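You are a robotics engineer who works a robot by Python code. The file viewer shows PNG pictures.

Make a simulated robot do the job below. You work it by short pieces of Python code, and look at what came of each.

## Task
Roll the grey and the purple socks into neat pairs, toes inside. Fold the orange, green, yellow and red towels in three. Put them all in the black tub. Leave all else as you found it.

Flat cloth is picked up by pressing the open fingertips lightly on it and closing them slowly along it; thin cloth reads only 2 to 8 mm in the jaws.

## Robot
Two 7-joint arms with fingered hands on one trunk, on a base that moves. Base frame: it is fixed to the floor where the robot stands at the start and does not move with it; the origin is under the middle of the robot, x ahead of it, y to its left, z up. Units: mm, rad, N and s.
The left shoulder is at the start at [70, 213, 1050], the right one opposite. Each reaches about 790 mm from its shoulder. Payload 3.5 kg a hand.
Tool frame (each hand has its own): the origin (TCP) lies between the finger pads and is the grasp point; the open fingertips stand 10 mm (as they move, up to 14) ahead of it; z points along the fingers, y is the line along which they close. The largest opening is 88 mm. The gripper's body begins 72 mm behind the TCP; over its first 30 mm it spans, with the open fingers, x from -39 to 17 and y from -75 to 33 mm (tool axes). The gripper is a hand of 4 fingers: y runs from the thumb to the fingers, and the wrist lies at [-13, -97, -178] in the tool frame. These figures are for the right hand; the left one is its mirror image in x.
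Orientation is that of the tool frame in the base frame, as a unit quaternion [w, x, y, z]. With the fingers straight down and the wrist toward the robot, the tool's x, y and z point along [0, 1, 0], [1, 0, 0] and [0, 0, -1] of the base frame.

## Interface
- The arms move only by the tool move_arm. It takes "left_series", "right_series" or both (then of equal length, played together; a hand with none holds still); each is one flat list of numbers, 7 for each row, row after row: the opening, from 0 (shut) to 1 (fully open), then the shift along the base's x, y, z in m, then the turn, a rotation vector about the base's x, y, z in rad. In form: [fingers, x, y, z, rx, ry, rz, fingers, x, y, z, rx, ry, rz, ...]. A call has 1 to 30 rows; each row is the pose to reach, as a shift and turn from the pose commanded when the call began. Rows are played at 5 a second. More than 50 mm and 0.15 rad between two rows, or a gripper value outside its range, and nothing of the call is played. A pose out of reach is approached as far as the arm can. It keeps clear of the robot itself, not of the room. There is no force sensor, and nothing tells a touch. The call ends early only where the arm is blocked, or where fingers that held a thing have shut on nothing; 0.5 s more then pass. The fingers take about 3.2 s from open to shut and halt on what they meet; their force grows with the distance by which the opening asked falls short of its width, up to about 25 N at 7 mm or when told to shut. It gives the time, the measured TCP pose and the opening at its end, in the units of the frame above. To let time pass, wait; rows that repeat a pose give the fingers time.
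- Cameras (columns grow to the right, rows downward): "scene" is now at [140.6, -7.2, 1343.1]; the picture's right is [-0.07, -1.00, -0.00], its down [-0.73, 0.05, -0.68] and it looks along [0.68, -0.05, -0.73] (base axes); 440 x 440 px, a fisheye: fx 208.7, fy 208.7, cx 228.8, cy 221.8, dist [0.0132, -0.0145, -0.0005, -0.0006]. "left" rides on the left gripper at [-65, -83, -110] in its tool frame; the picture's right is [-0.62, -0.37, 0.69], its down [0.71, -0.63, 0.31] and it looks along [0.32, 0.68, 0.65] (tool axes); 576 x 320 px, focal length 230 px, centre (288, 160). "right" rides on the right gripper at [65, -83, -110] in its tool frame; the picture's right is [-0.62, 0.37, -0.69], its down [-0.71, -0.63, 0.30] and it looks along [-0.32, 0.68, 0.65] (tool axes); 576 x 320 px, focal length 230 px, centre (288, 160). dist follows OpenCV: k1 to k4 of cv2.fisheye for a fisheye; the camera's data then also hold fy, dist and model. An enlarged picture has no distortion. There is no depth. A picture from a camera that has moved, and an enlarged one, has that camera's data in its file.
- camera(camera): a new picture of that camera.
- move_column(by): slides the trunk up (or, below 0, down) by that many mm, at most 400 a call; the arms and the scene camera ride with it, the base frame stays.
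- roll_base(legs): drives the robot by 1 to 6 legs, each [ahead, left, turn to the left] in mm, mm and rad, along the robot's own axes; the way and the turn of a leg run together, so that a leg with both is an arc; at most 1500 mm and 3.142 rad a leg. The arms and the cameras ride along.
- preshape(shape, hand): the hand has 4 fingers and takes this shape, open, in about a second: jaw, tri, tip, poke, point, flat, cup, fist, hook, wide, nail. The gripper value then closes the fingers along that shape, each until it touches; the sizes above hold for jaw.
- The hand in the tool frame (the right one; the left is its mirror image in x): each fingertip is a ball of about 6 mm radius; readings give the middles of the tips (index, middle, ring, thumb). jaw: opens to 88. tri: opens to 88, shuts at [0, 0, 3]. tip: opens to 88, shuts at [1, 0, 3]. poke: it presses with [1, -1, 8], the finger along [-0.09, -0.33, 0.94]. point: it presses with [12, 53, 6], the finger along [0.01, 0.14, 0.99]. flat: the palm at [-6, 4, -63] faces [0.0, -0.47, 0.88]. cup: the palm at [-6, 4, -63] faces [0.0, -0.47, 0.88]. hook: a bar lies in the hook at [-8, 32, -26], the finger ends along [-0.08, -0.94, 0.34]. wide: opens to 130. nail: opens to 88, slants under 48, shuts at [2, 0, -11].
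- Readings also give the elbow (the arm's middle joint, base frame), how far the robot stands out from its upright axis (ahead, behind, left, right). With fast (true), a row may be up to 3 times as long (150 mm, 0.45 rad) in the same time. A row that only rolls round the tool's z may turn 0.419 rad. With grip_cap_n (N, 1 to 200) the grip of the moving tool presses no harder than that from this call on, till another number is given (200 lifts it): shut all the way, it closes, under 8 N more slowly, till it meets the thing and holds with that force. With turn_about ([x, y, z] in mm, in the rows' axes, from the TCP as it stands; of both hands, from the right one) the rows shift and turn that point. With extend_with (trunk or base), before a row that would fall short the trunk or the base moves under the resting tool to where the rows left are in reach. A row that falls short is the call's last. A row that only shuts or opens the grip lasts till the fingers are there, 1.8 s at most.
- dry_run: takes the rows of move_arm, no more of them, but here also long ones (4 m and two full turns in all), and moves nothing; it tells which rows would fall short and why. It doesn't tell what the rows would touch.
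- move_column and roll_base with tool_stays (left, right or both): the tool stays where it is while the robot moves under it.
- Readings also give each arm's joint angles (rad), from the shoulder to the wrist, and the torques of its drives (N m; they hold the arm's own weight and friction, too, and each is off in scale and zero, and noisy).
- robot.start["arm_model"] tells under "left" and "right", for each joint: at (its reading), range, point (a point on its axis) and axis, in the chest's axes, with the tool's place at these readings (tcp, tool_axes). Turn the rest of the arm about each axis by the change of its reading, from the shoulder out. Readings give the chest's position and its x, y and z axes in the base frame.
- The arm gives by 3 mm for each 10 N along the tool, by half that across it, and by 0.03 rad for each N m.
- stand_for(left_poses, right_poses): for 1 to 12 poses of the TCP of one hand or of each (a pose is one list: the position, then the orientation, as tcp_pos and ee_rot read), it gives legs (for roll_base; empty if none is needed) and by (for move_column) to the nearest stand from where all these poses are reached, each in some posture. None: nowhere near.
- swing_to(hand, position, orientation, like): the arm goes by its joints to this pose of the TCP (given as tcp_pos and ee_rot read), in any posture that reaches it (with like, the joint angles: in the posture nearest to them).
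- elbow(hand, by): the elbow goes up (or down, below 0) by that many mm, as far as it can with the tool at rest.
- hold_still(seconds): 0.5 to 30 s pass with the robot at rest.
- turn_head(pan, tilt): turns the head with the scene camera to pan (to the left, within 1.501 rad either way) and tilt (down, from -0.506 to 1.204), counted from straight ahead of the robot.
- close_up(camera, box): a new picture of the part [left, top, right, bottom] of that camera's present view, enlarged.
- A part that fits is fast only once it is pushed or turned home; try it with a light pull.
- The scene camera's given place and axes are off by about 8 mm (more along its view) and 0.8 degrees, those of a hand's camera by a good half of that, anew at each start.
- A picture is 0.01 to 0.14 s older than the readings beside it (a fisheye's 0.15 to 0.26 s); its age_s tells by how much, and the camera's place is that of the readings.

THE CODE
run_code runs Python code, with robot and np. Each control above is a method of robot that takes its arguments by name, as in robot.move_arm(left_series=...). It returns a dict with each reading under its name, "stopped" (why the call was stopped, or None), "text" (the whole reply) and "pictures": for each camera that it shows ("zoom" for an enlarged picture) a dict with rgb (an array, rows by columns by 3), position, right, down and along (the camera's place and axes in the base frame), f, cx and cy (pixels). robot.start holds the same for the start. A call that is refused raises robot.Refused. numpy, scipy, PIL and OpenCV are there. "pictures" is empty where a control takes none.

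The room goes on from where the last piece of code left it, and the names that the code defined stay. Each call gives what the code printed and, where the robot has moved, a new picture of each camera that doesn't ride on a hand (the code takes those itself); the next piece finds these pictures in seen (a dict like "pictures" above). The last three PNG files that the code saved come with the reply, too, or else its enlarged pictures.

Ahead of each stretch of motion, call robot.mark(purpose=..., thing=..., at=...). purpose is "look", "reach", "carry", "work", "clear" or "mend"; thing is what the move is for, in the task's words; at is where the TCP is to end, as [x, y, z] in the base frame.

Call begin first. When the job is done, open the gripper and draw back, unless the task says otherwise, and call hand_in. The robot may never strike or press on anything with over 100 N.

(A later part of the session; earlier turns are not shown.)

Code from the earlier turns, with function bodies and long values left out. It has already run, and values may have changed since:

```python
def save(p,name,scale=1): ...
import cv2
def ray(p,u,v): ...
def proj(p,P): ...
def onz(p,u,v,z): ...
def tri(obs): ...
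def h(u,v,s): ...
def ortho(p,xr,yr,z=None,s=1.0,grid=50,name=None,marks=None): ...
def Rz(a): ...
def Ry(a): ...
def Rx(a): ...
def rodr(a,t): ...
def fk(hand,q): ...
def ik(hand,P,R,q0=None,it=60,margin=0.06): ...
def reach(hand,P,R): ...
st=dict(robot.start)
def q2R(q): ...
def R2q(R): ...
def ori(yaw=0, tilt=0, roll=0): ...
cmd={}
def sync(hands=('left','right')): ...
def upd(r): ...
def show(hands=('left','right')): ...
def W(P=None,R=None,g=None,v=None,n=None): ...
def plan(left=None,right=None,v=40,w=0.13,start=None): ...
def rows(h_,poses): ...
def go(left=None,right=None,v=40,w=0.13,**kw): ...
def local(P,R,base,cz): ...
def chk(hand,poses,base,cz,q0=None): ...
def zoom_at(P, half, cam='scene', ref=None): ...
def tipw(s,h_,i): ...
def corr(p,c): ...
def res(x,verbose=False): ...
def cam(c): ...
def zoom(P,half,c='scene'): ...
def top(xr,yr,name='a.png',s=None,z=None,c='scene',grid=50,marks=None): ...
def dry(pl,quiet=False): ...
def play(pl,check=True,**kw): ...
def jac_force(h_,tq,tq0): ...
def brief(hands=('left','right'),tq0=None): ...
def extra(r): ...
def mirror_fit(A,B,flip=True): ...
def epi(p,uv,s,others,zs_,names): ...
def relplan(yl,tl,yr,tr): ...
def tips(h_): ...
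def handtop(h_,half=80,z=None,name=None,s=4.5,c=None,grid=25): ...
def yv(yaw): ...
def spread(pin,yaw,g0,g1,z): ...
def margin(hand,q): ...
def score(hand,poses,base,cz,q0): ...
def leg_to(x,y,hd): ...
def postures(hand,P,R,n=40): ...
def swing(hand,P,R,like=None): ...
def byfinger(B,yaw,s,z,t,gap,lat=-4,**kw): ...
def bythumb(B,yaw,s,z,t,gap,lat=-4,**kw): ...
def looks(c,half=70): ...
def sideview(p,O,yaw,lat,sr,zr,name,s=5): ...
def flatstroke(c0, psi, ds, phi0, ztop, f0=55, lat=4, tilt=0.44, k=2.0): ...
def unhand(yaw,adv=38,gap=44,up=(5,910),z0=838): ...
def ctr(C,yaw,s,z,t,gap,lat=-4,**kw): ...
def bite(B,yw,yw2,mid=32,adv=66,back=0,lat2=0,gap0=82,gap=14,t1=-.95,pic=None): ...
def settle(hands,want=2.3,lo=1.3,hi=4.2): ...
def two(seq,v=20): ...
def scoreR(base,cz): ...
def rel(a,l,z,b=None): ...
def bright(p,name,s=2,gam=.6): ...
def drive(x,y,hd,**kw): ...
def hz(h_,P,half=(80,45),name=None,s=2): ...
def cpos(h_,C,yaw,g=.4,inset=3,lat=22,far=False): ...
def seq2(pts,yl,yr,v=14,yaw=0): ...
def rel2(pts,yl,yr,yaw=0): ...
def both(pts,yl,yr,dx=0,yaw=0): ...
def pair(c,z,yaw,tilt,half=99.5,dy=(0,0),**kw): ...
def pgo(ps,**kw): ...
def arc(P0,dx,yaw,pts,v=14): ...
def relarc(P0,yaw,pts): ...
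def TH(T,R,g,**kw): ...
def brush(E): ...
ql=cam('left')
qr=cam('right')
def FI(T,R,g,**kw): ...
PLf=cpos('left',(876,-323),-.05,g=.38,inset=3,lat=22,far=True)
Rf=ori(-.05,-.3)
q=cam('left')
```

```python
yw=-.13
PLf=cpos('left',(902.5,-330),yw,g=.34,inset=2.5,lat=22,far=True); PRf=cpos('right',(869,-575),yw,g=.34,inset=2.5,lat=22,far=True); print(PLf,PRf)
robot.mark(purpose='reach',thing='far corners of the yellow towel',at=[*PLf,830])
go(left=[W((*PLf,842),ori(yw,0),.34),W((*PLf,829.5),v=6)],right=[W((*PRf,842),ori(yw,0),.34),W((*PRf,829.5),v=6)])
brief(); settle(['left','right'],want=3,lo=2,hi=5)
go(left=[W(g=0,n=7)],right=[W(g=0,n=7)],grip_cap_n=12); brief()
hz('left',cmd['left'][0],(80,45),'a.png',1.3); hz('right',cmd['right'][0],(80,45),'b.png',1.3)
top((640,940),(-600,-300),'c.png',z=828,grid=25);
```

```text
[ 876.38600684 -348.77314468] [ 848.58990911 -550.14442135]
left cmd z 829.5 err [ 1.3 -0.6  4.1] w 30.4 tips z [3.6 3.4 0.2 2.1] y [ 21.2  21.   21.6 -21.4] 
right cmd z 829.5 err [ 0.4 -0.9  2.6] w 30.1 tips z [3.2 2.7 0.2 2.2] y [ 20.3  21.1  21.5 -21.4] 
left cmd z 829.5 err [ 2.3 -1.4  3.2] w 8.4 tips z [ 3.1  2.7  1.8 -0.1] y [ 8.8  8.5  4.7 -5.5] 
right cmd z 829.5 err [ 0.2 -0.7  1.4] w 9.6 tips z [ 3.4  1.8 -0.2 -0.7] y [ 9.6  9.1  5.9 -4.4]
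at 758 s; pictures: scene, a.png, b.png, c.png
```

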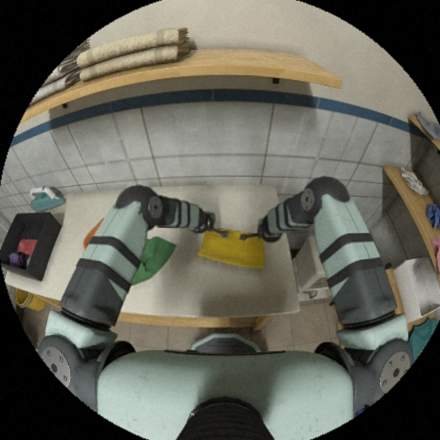

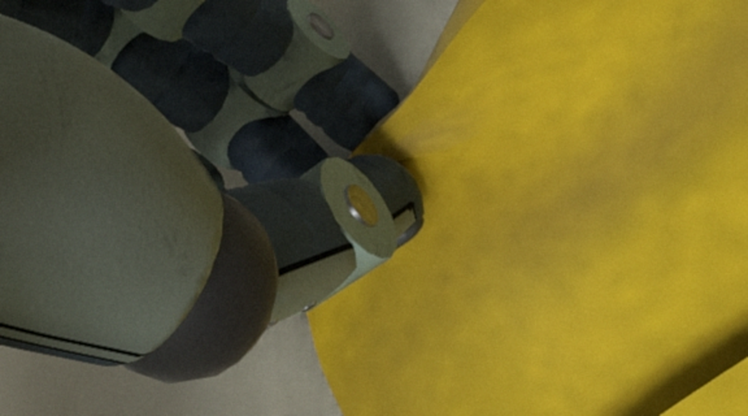

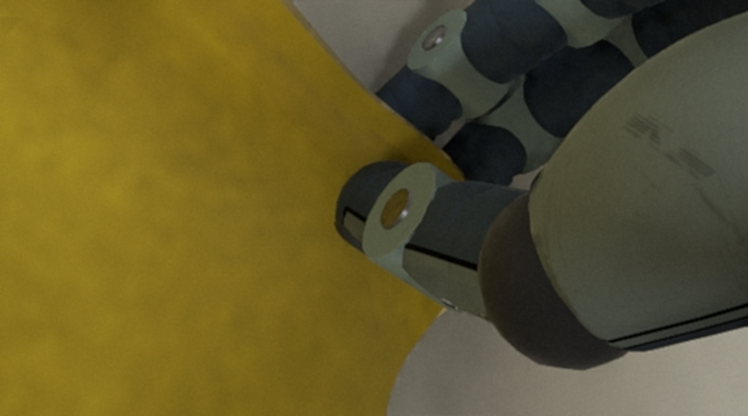

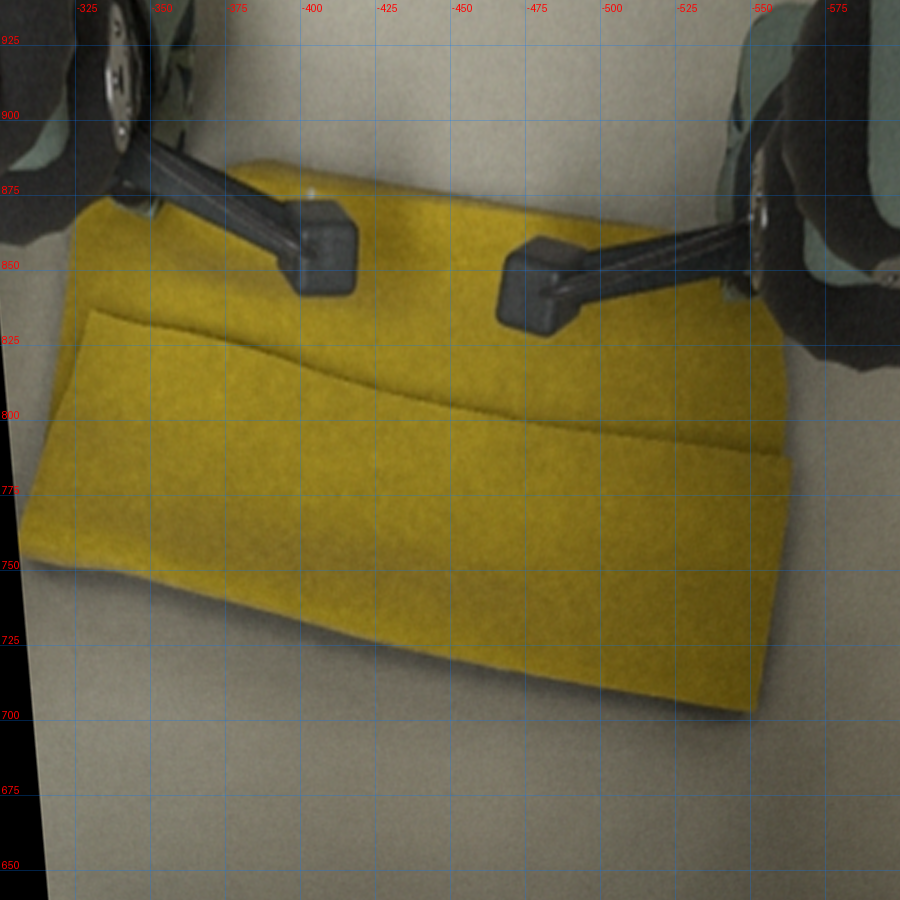

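```python
robot.mark(purpose='work',thing='fold the far third of the yellow towel',at=[803,-335,853])
A2=[(.04,853,.05),(.21,873,.25),(.52,879,.45),(.76,869,.6),(1,853,.7)]
yw=-.17
go(left=arc(PLf,-75,yw,A2),right=arc(PRf,-89,yw,A2)); brief()
ql=cam('left'); save(ql,'a.png',1.5); qr=cam('right'); save(qr,'b.png',1.5)
top((640,940),(-600,-300),'c.png',z=830,grid=25);
```

```text
MSG ['stopped in row 11 (left hand): the held thing left the tool; the commanded pose is now the measured one']
STOPPED stopped in row 11 (left hand): the held thing left the tool; the commanded pose is now the measured one False
left tcp [ 802.9 -337.   853.5] err [ 0.4 -0.9  0.5] rot err [-0.001  0.     0.004] w 0.0 
   q [1.527, -0.148, 0.211, 1.655, 0.178, 1.473, -0.042] tq [13.86, -0.39, 1.13, -0.07, 0.08, 0.68, 0.06]
right tcp [ 761.2 -536.   853.1] err [ 0.3 -0.9  0.1] rot err [0.001 0.002 0.002] w 8.4 
   q [1.309, 0.257, 0.712, 1.763, 0.52, 1.756, -0.155] tq [10.75, -0.35, 2.26, 1.57, 0.02, 0.63, -0.04]
t 761.6 base [273.4, -407.4, 0.002] chest [276.5, -408.4, 1258.8] stopped stopped in row 11 (left hand): the held thing left the tool; the commanded pose is now the measured one
Traceback (most recent call last):
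  File "code233", line 4, in <module>
    go(left=arc(PLf,-75,yw,A2),right=arc(PRf,-89,yw,A2)); brief()
    ~~^^^^^^^^^^^^^^^^^^^^^^^^^^^^^^^^^^^^^^^^^^^^^^^^^^
  File "code7", line 60, in go
    def go(left=None,right=None,v=40,w=0.13,**kw): return play(plan(left,right,v,w),**kw)
                                                          ~~~~^^^^^^^^^^^^^^^^^^^^^^^^^^^
  File "code14", line 24, in play
    print('STOPPED',r['stopped'],far); show(); sync(list(pl)); raise RuntimeError('stopped')
                                                               ^^^^^^^^^^^^^^^^^^^^^^^^^^^^^
RuntimeError: stopped
at 762 s; pictures: scene
```

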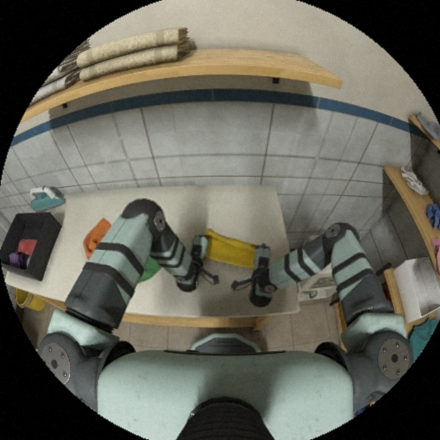

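```python
ql=cam('left'); save(ql,'a.png',1.6); qr=cam('right'); save(qr,'b.png',1.6)
top((660,960),(-600,-300),'c.png',z=830,grid=25);
```

```text
at 762 s; pictures: a.png, b.png, c.png
```

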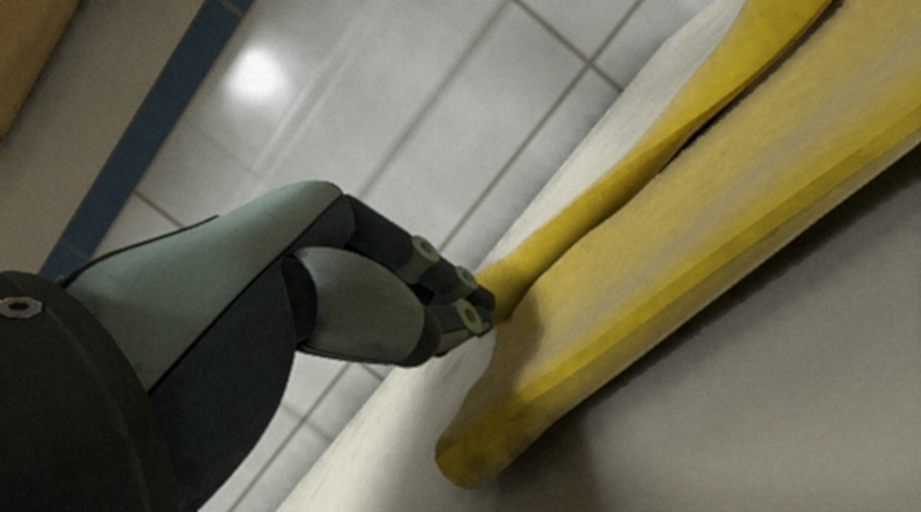

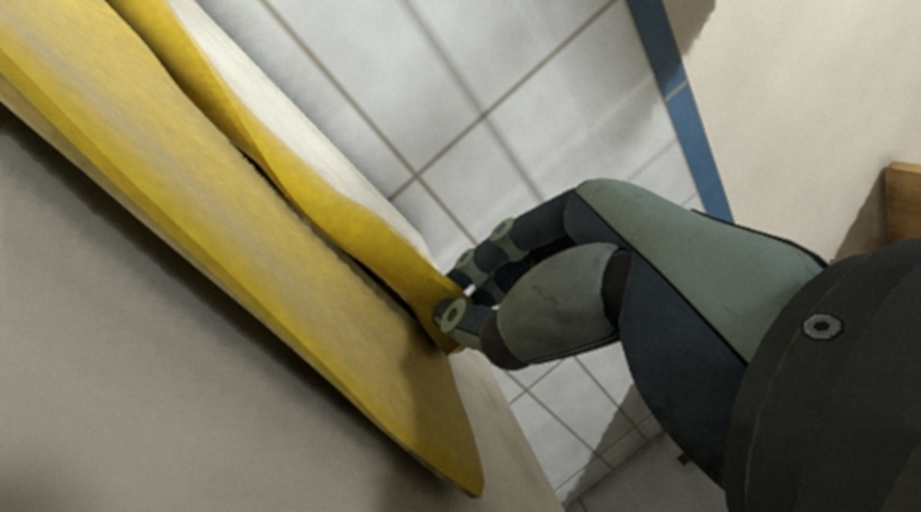

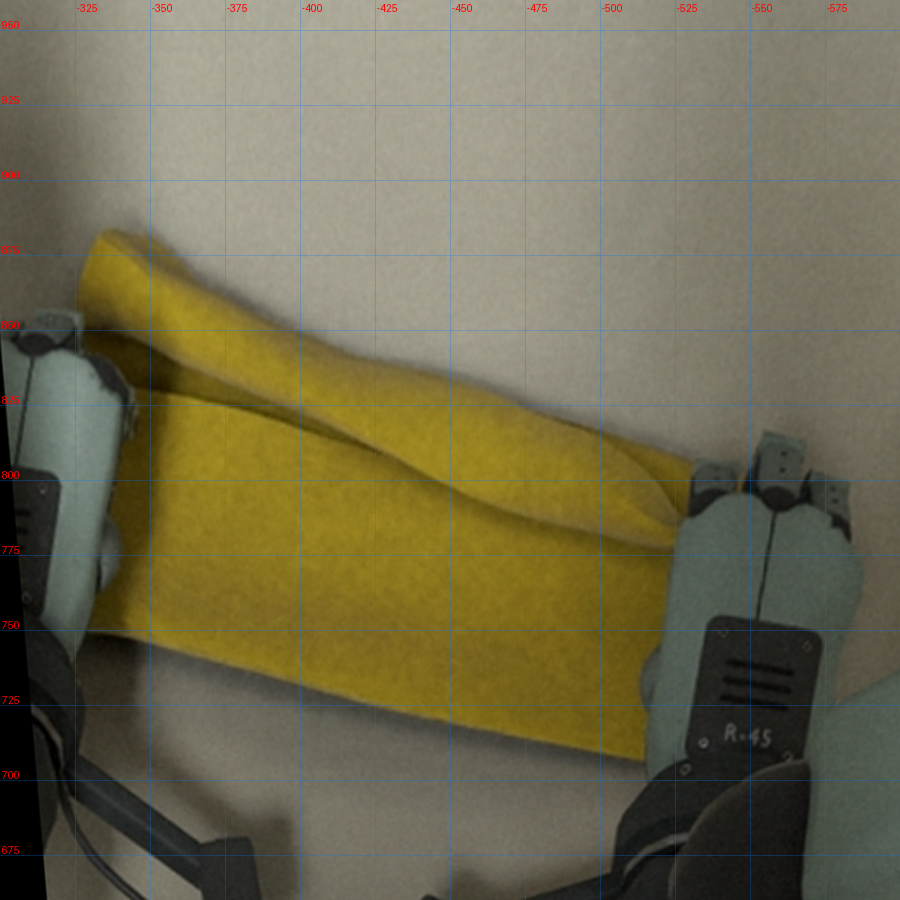

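```python
robot.mark(purpose='mend',thing='far left corner of the yellow towel',at=[862,-352,880])
go(left=[W((808,-337,880),ori(-.17,.5),.2,v=20),W((860,-348,888),ori(-.3,0),.5,v=25)])
a=hz('left',(862,-345,835),(90,50),'a.png',1.8)
c=zoom((850,-370,835),(70,70)); save(c,'c.png',2)
handtop('left',70,z=838,name='b.png',s=5.5);
```

```text
at 764 s; pictures: scene, a.png, c.png, b.png
```

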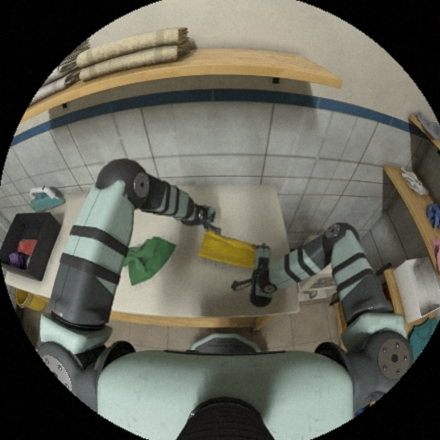

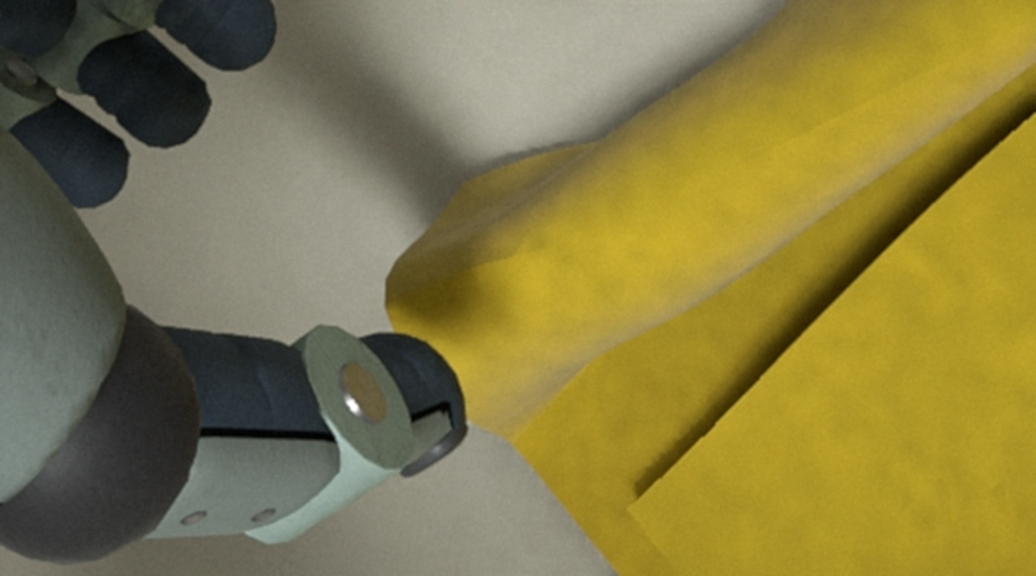

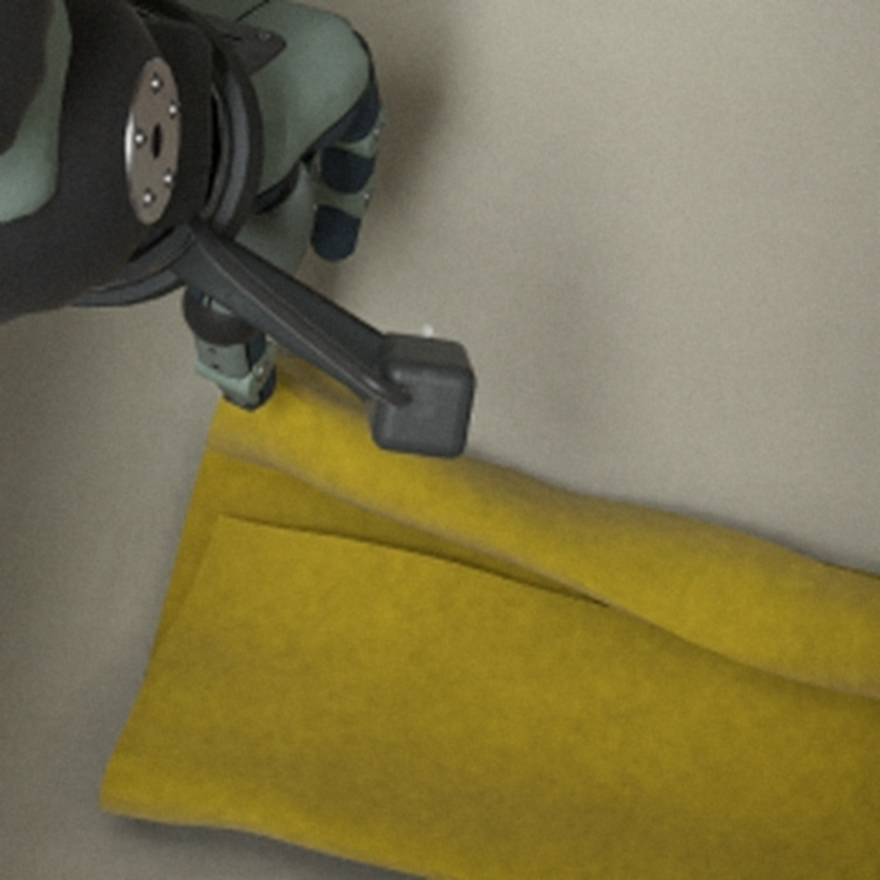

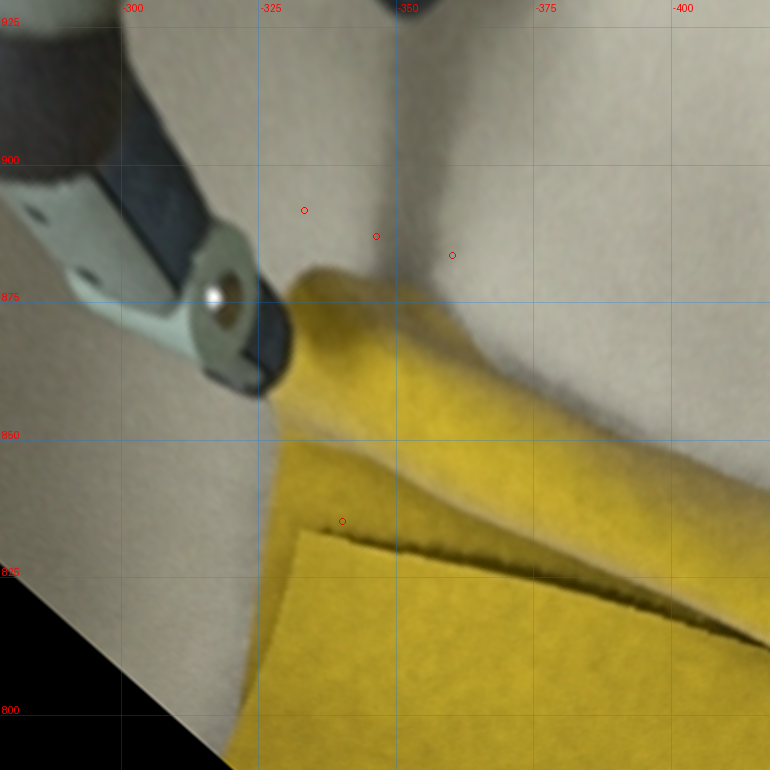

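```python
go(left=[W((863,-353,850),ori(-.35,-.08),.5,v=20),W((863,-353,834),v=8)])
go(left=[W(g=0,n=8)],grip_cap_n=12); brief(['left'])
a=hz('left',cmd['left'][0],(90,50),'a.png',1.5)
robot.mark(purpose='work',thing='fold the far third of the yellow towel',at=[812,-340,852])
go(left=[W((855,-351,852),ori(-.3,.1),v=12),W((835,-346,860),ori(-.22,.4),v=12),W((812,-341,852),ori(-.17,.7),v=12)]); brief()
ql=cam('left'); save(ql,'b.png',1.5)
top((660,960),(-600,-300),'c.png',z=832,grid=25);
```

```text
left cmd z 834.0 err [ 0.5  0.  -0.5] w 10.9 tips z [3.  2.9 0.8 0.2] y [10.8 10.9  8.9 -4.4] 
left cmd z 852.0 err [0.2 0.4 0.2] w 10.0 tips z [3.  2.5 2.3 0.6] y [10.3 11.2  6.2 -4.3] 
right cmd z 853.1 err [-0.1  0.1  0.1] w 8.4 tips z [ 3.3  1.8 -0.2 -0.3] y [11.   9.5  5.1 -3.1]
at 769 s; pictures: scene, a.png, b.png, c.png
```

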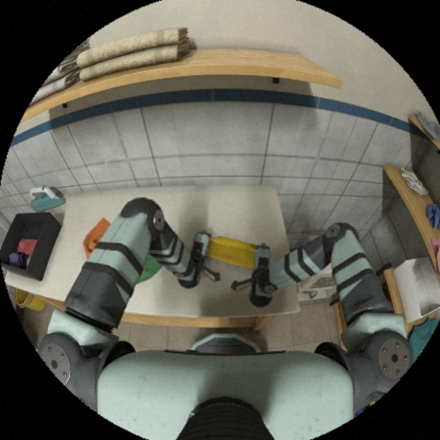

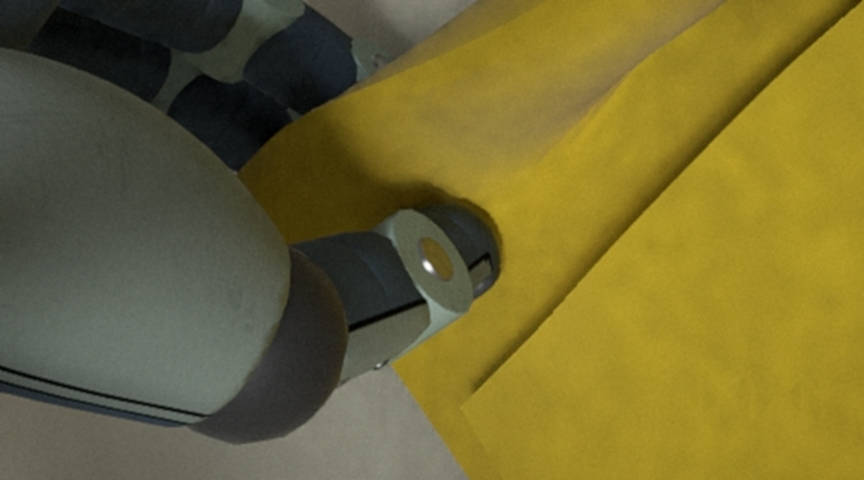

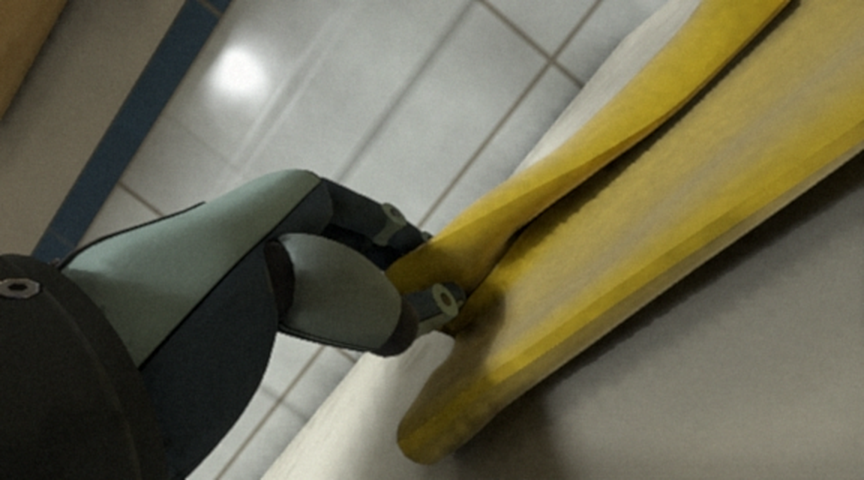

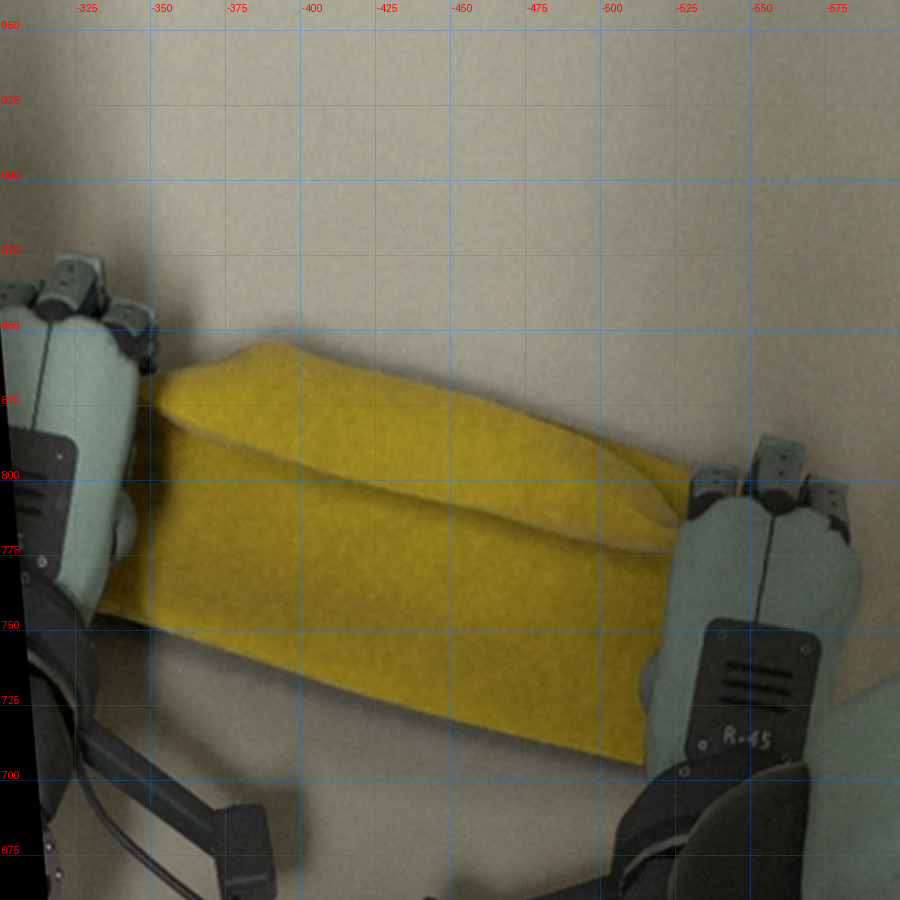

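```python
u=yv(-.19)
go(left=[W(cmd['left'][0]-u*9,v=8)],right=[W(cmd['right'][0]-u*14,v=8)])
robot.mark(purpose='clear',thing='yellow towel hem',at=[790,-338,885])
B2=[(-5,858,.62,.4,6),(-18,872,.4,.45,3),(-18,890,.1,.5,3)]
go(left=relarc(cmd['left'][0],-.19,B2),right=relarc(cmd['right'][0],-.19,B2)); brief()
ql=cam('left'); save(ql,'a.png',1.6); qr=cam('right'); save(qr,'b.png',1.6)
top((660,960),(-600,-300),'c.png',z=836,grid=25);
```

```text
left cmd z 890.0 err [ 0.2 -0.2  0.5] w 43.4 tips z [2.7 2.3 0.  2.7] y [ 27.8  27.7  27.6 -29. ] 
right cmd z 890.0 err [ 0.6  0.3 -0.1] w 43.9 tips z [ 3.   2.9 -0.3  2.1] y [ 28.7  28.2  27.8 -29.6]
at 773 s; pictures: scene, a.png, b.png, c.png
```

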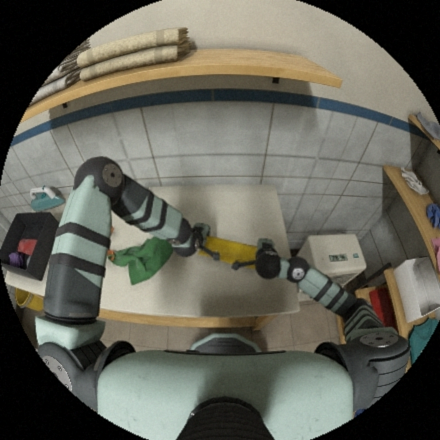

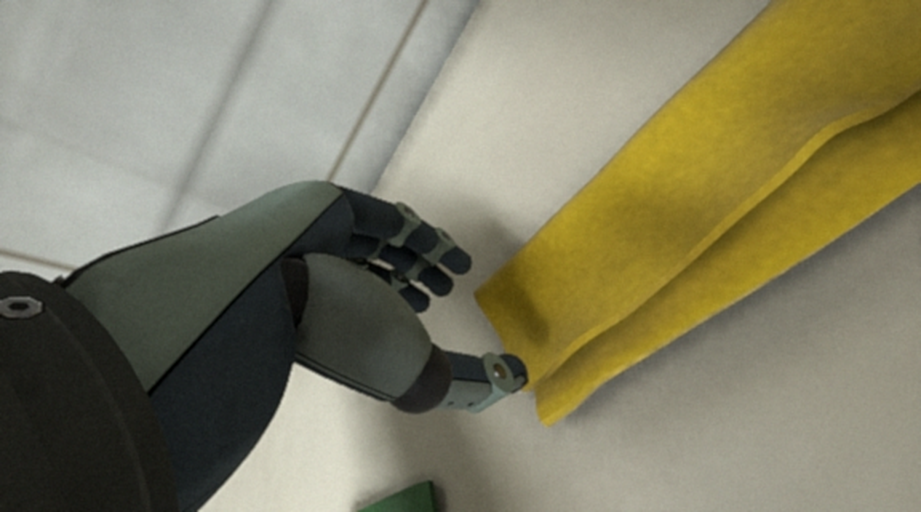

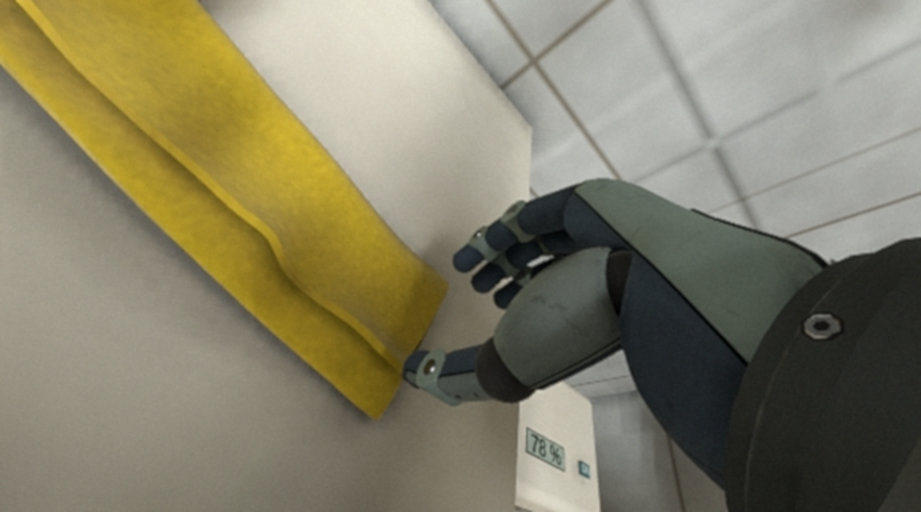

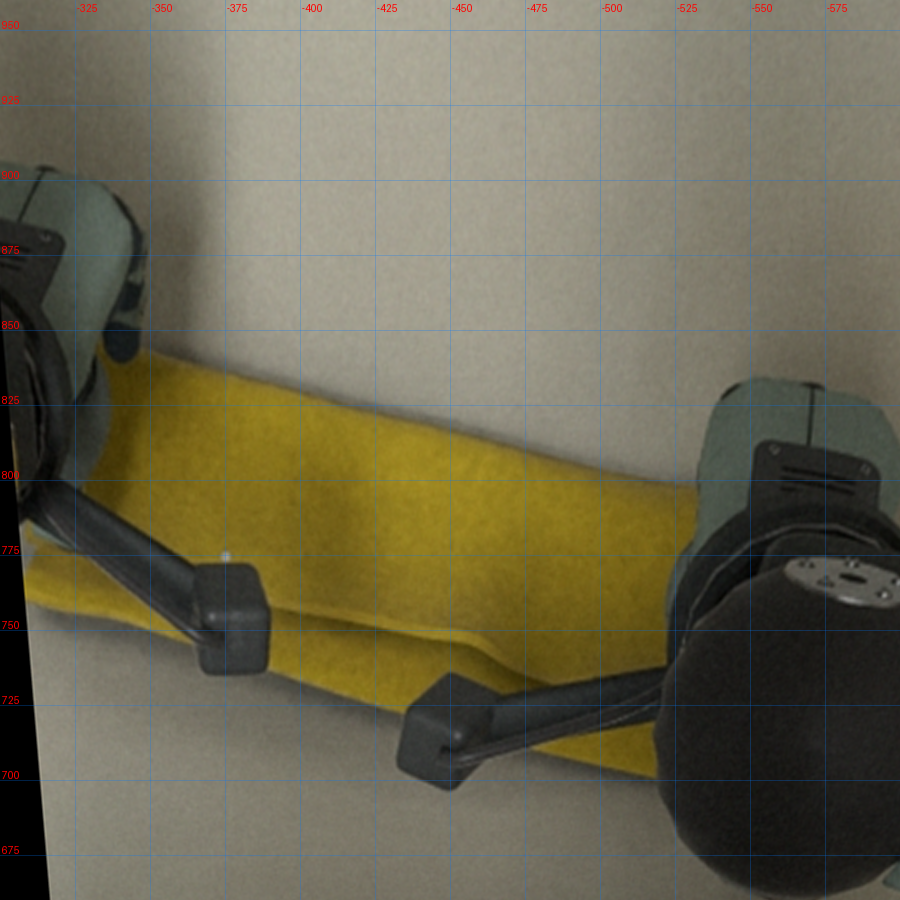

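```python
LN,LF=onz(ql,545/1.6,424/1.6,826),onz(ql,475/1.6,293/1.6,832); RN,RF=onz(qr,376/1.6,418/1.6,826),onz(qr,447/1.6,282/1.6,832)
print(LN.round(),LF.round(),np.linalg.norm(LN-LF).round(),RN.round(),RF.round(),np.linalg.norm(RN-RF).round())
print('flap edge',onz(ql,530/1.6,388/1.6,835).round(),onz(qr,403/1.6,368/1.6,835).round())
print(st['left_elbow'],st['right_elbow'],np.round(st['right_joint angles'],2),np.round(st['left_joint angles'],2))
```

```text
[ 770. -302.  826.] [ 858. -321.  832.] 90.0 [ 705. -552.  826.] [ 801. -569.  832.] 98.0
flap edge [ 782. -311.  835.] [ 730. -552.  835.]
[630.0, -193.0, 1326.9] [465.1, -768.2, 1032.1] [ 0.42  0.6   2.26  2.06  0.45  1.51 -1.55] [ 1.89  0.04  0.47  1.84  0.36  0.66 -0.15]
at 773 s; pictures: none, as the robot has not moved
```

```python
yw=-.24
PL=np.array([807.6,-337.7]); PR=np.array([759.4,-534.3])
robot.mark(purpose='reach',thing='ends of the folded yellow towel',at=[*PL,836])
go(left=[W((*PL,860),ori(yw,.05),.64,v=20),W((*PL,836),v=8)],right=[W((*PR,860),ori(yw,.05),.64,v=20),W((*PR,836),v=8)])
brief(); settle(['left','right'],want=3.2,lo=2.2,hi=5.5)
hz('left',cmd['left'][0],(110,62),'a.png',1.4); hz('right',cmd['right'][0],(110,62),'b.png',1.4);
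```

```text
left cmd z 836.0 err [ 0.4 -0.4  3.1] w 55.9 tips z [3.4 2.4 0.  2.8] y [ 34.   34.1  33.9 -34.4] 
right cmd z 836.0 err [-0.1  0.3  2.4] w 53.9 tips z [2.9 3.2 0.  1.8] y [ 34.1  34.7  34.7 -35.4]
at 775 s; pictures: scene, a.png, b.png
```

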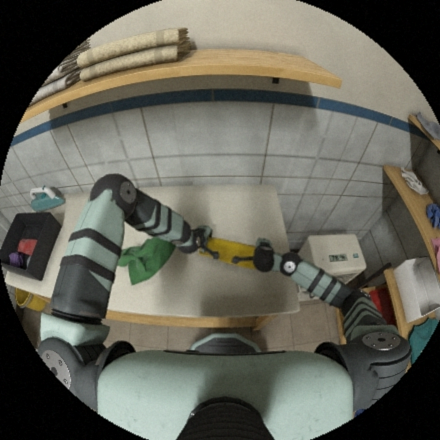

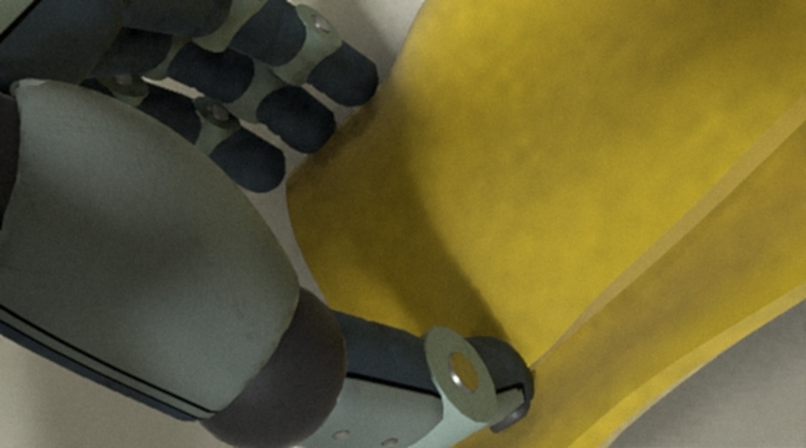

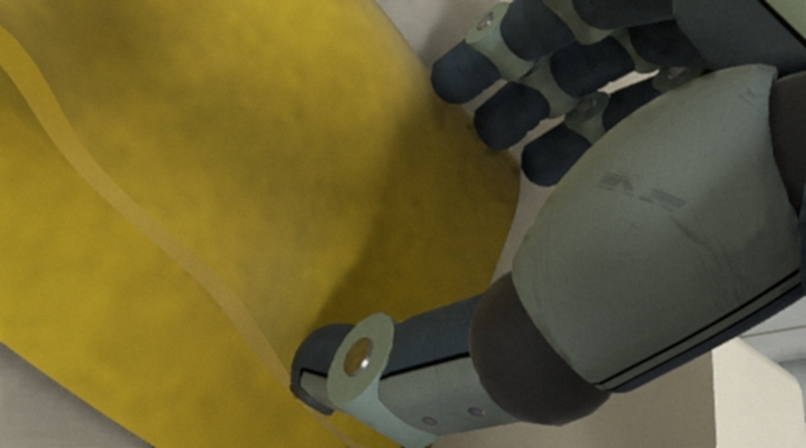

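```python
go(left=[W((*PL,833.5),ori(yw,-.03),n=2),W(g=0,n=11)],right=[W((*PR,833.5),ori(yw,-.03),n=2),W(g=0,n=11)],grip_cap_n=12); brief()
hz('left',cmd['left'][0],(110,62),'a.png',1.4); hz('right',cmd['right'][0],(110,62),'b.png',1.4);
top((660,960),(-600,-300),'c.png',z=836,grid=25);
```

```text
left cmd z 833.5 err [-0.5 -0.2  2.9] w 21.4 tips z [ 2.4  2.3 -0.3  1.3] y [ 14.7  15.8  12.4 -11.4] 
right cmd z 833.5 err [0.1 1.4 2.8] w 21.6 tips z [2.8 1.7 0.8 1.5] y [ 14.6  15.7  14.6 -12.1]
at 780 s; pictures: scene, a.png, b.png, c.png
```

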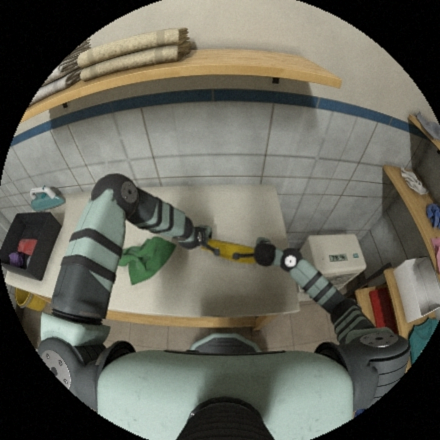

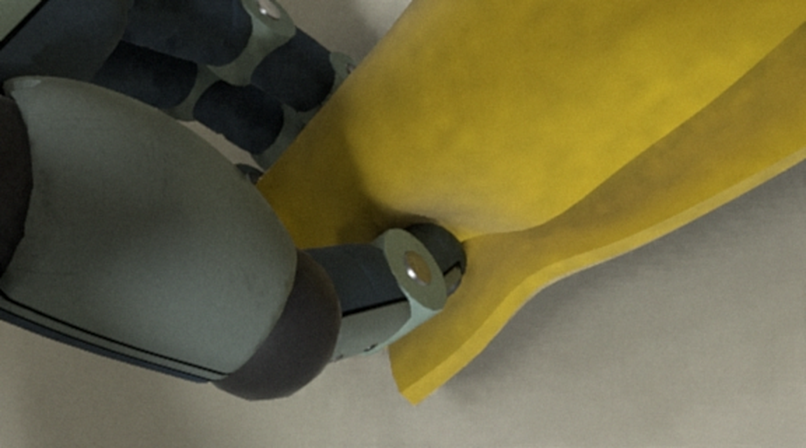

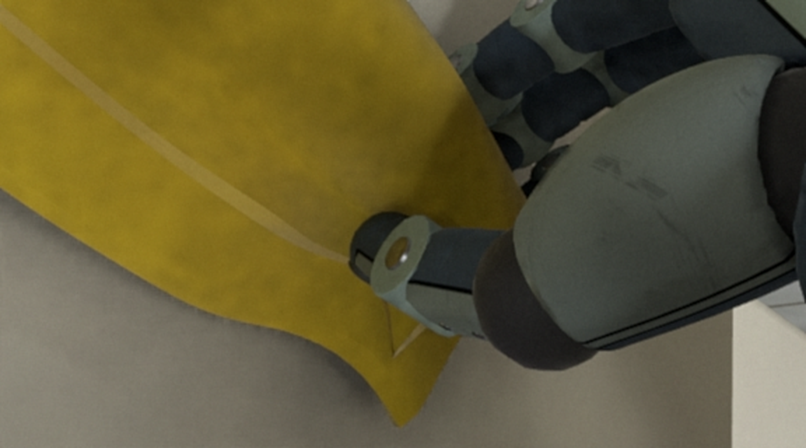

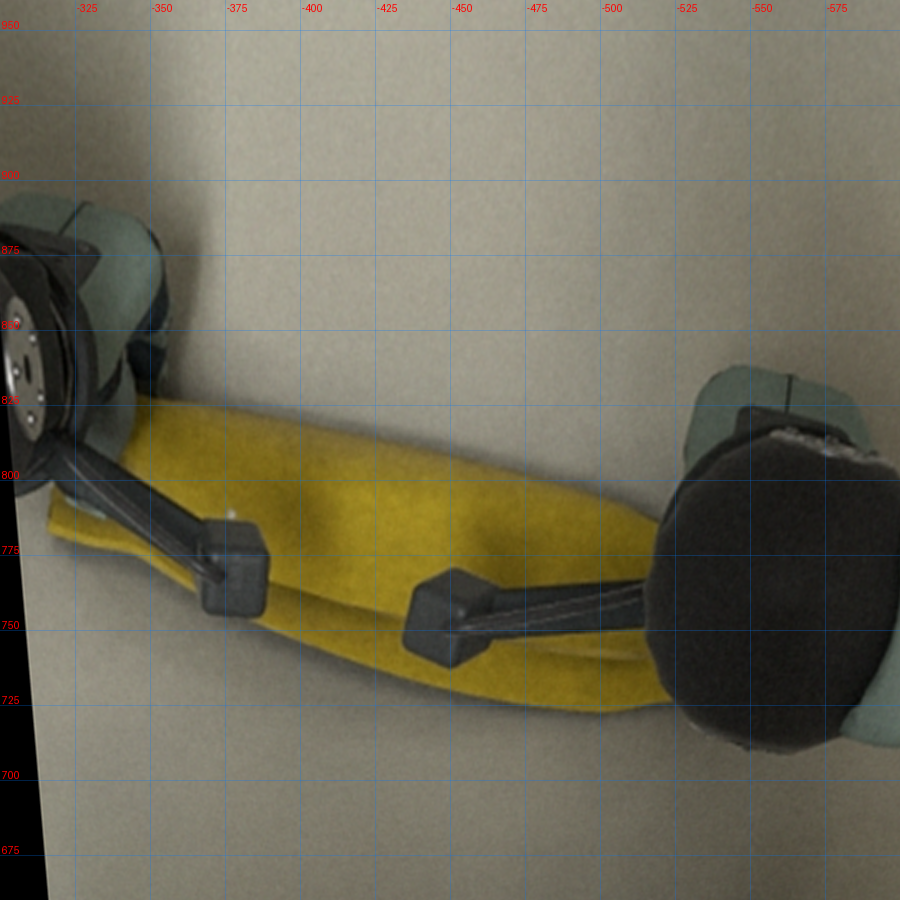

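```python
robot.mark(purpose='carry',thing='folded yellow towel to the black tub',at=[826,718,845])
cc=(PL+PR)/2; hf=np.linalg.norm(PL-PR)/2
ps=[pair(cc,865,yw,0,hf,v=15),pair(cc+[5,12],940,-.12,.04,hf,v=35),pair((800,-407),1005,0,.06,hf,v=35)]
pgo(ps); brief()
c=zoom((800,-407,990),(100,160)); save(c,'c.png',2)
print(st['left_elbow'],st['right_elbow'],np.round(st['right_joint angles'],2))
```

```text
left cmd z 1005.0 err [ 0.4  0.5 -0.1] w 18.4 tips z [2.4 2.2 0.9 1.1] y [ 14.7  15.8  11.4 -10.1] 
right cmd z 1005.0 err [0.1 0.7 0.1] w 19.3 tips z [ 2.8  2.2 -0.2  1.4] y [14.6 14.4 13.6 -9.9] 
[589.9, -175.8, 1420.0] [500.1, -665.9, 1011.0] [ 0.48  0.21  2.56  1.98 -0.39  1.69 -2.91]
at 782 s; pictures: scene, c.png
```

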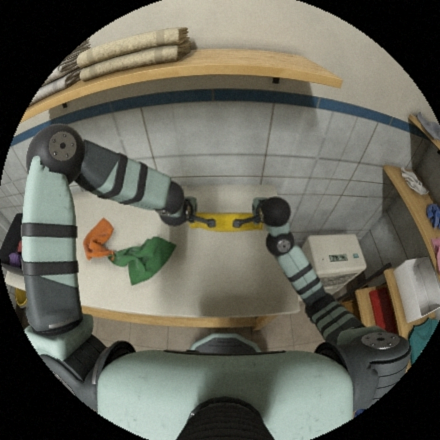

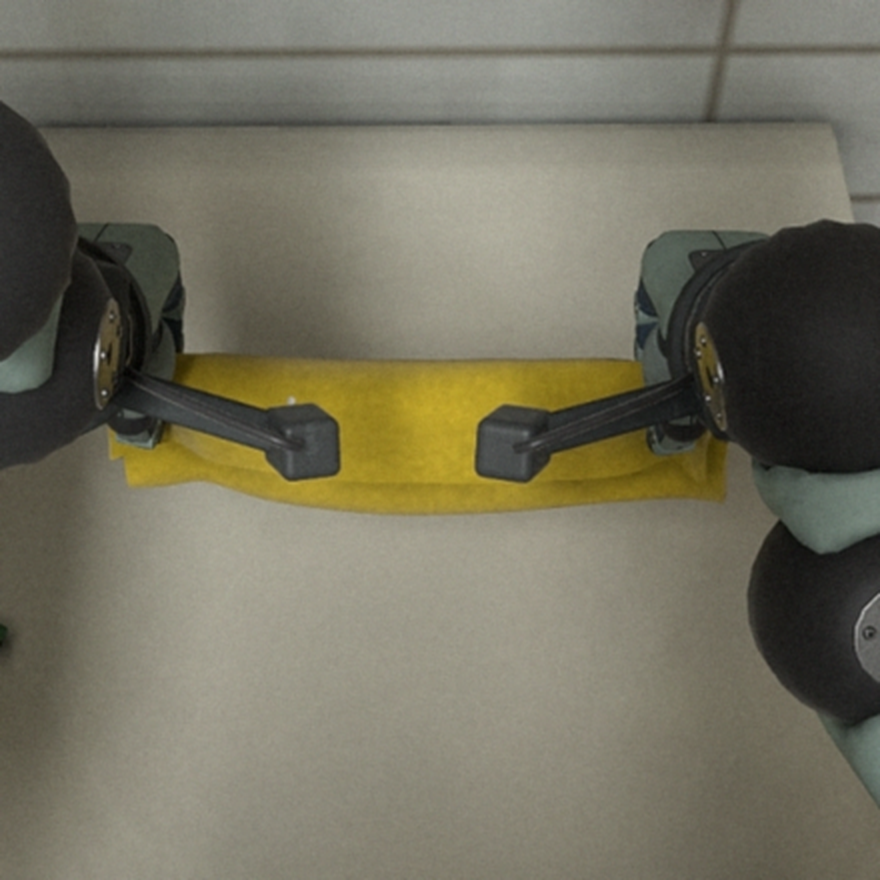

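```python
r=upd(robot.elbow(hand='right',by=380)); print(extra(r),r['stopped'])
print(st['right_elbow'],np.round(st['right_joint angles'],2)); brief()
```

```text
['right hand out of reach, approached as far as the arm can: row 1'] None
[500.1, -665.9, 1011.0] [ 0.48  0.21  2.56  1.98 -0.39  1.69 -2.91]
left cmd z 1005.0 err [ 0.2  0.5 -0.4] w 16.3 tips z [3.3 3.  1.  1.1] y [ 14.5  14.7   9.3 -10.1] 
right cmd z 1005.0 err [-0.1  0.8 -0.1] w 19.3 tips z [ 2.8  2.2 -0.2  1.4] y [14.6 14.4 13.6 -9.9]
at 783 s; pictures: scene
```

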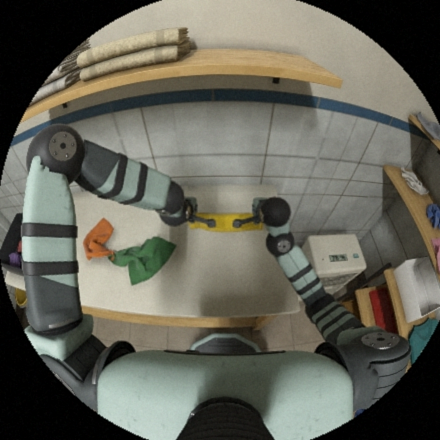

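```python
def selfmotion(hand,q0,sgn,steps=60,ds=.08):
    q=np.array(q0,float); P,R,_,_=fk(hand,q); prev=None; out=[]
    for k in range(steps):
        p,Rc,pts,axs=fk(hand,q); J=np.vstack([np.cross(axs,p-pts).T/300,axs.T]); n=np.linalg.svd(J)[2][-1]
        if prev is None: n=n*np.sign(n[2])*sgn
        elif n@prev<0: n=-n
        prev=n; q=q+ds*n
        for _ in range(3):
            p,Rc,pts,axs=fk(hand,q); e=np.r_[(P-p)/300,cv2.Rodrigues(R@Rc.T)[0].ravel()]; J=np.vstack([np.cross(axs,p-pts).T/300,axs.T]); q=q+np.linalg.pinv(J)@e
        out.append((q.copy(),fk(hand,q)[2][3]+np.array(st['chest position'])))
    return out
for s in (-1,1):
    for q,e in selfmotion('right',st['right_joint angles'],s,steps=90 if s<0 else 12)[::4]: print(s,q.round(2),e.round())
```

```text
-1 [ 0.49  0.22  2.53  1.98 -0.45  1.69 -2.94] [ 503. -669. 1014.]
-1 [ 0.55  0.26  2.42  1.96 -0.71  1.71 -3.08] [ 515. -678. 1024.]
-1 [ 0.62  0.3   2.3   1.94 -0.96  1.73 -3.22] [ 528. -686. 1037.]
-1 [ 0.71  0.33  2.17  1.91 -1.2   1.77 -3.34] [ 544. -692. 1053.]
-1 [ 0.81  0.35  2.03  1.88 -1.44  1.82 -3.45] [ 560. -698. 1073.]
-1 [ 0.93  0.38  1.87  1.84 -1.66  1.9  -3.53] [ 578. -703. 1097.]
-1 [ 1.07  0.39  1.68  1.8  -1.85  1.99 -3.56] [ 594. -706. 1127.]
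-1 [ 1.21  0.39  1.48  1.76 -2.02  2.1  -3.55] [ 609. -706. 1158.]
-1 [ 1.36  0.37  1.27  1.73 -2.16  2.21 -3.51] [ 621. -701. 1191.]
-1 [ 1.49  0.32  1.06  1.7  -2.3   2.32 -3.45] [ 630. -689. 1224.]
-1 [ 1.62  0.24  0.84  1.67 -2.43  2.42 -3.37] [ 636. -670. 1254.]
-1 [ 1.72  0.14  0.64  1.64 -2.57  2.53 -3.26] [ 638. -645. 1280.]
-1 [ 1.8   0.02  0.44  1.62 -2.7   2.62 -3.14] [ 637. -615. 1300.]
-1 [ 1.85 -0.11  0.24  1.6  -2.84  2.69 -3.01] [ 632. -580. 1313.]
-1 [ 1.87 -0.25  0.05  1.59 -2.98  2.73 -2.86] [ 625. -545. 1316.]
-1 [ 1.86 -0.39 -0.15  1.58 -3.13  2.75 -2.71] [ 614. -511. 1311.]
-1 [ 1.82 -0.52 -0.36  1.58 -3.26  2.74 -2.57] [ 602. -481. 1299.]
-1 [ 1.75 -0.64 -0.58  1.59 -3.39  2.7  -2.43] [ 590. -457. 1280.]
-1 [ 1.65 -0.73 -0.81  1.61 -3.51  2.65 -2.32] [ 578. -439. 1258.]
-1 [ 1.52 -0.79 -1.05  1.62 -3.61  2.59 -2.22] [ 567. -427. 1235.]
-1 [ 1.38 -0.83 -1.29  1.64 -3.71  2.53 -2.13] [ 558. -421. 1211.]
-1 [ 1.23 -0.84 -1.54  1.66 -3.81  2.46 -2.06] [ 549. -419. 1186.]
-1 [ 1.08 -0.83 -1.78  1.68 -3.91  2.38 -1.99] [ 541. -422. 1162.]
1 [ 0.47  0.2   2.58  1.99 -0.32  1.69 -2.87] [ 498. -664. 1010.]
1 [ 0.43  0.15  2.69  1.99 -0.07  1.68 -2.73] [ 491. -651. 1004.]
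1 [ 0.41  0.09  2.79  1.99  0.19  1.68 -2.59] [ 487. -637. 1000.]
at 783 s; pictures: none, as the robot has not moved
```

```python
ps=[pair((835,-407),950,0,.08,hf,v=35),pair((837,-407),843,0,.08,hf,v=35)]
print(dry(plan([p[0] for p in ps],[p[1] for p in ps])))
drive(262,617,0.0); brief()
print(cmd['left'][0],cmd['right'][0])
c=zoom((750,617,850),(200,200)); bright(c,'c.png',2)
```

```text
DRY: right hand would fall short: row 2, 3, 4, 5 (row 2: joint 3, 7 at its end (1 is at the shoulder); short by 12.0 mm and 0.017 rad; another posture of the arm reaches the last pose; with extend_with the robot looks for a place from which the rows are in reach)
False
base [251.7, 609.2, 0.01]
left cmd z 1005.0 err [0. 0. 0.] w 16.5 tips z [3.3 3.  1.  1.1] y [ 14.5  14.7   9.3 -10.1] 
right cmd z 1004.9 err [0. 0. 0.] w 19.3 tips z [ 2.8  2.2 -0.2  1.4] y [14.6 14.4 13.6 -9.9] 
[ 782.8  717.7 1005. ] [ 784.2  515.5 1004.9]
at 789 s; pictures: scene, c.png
```

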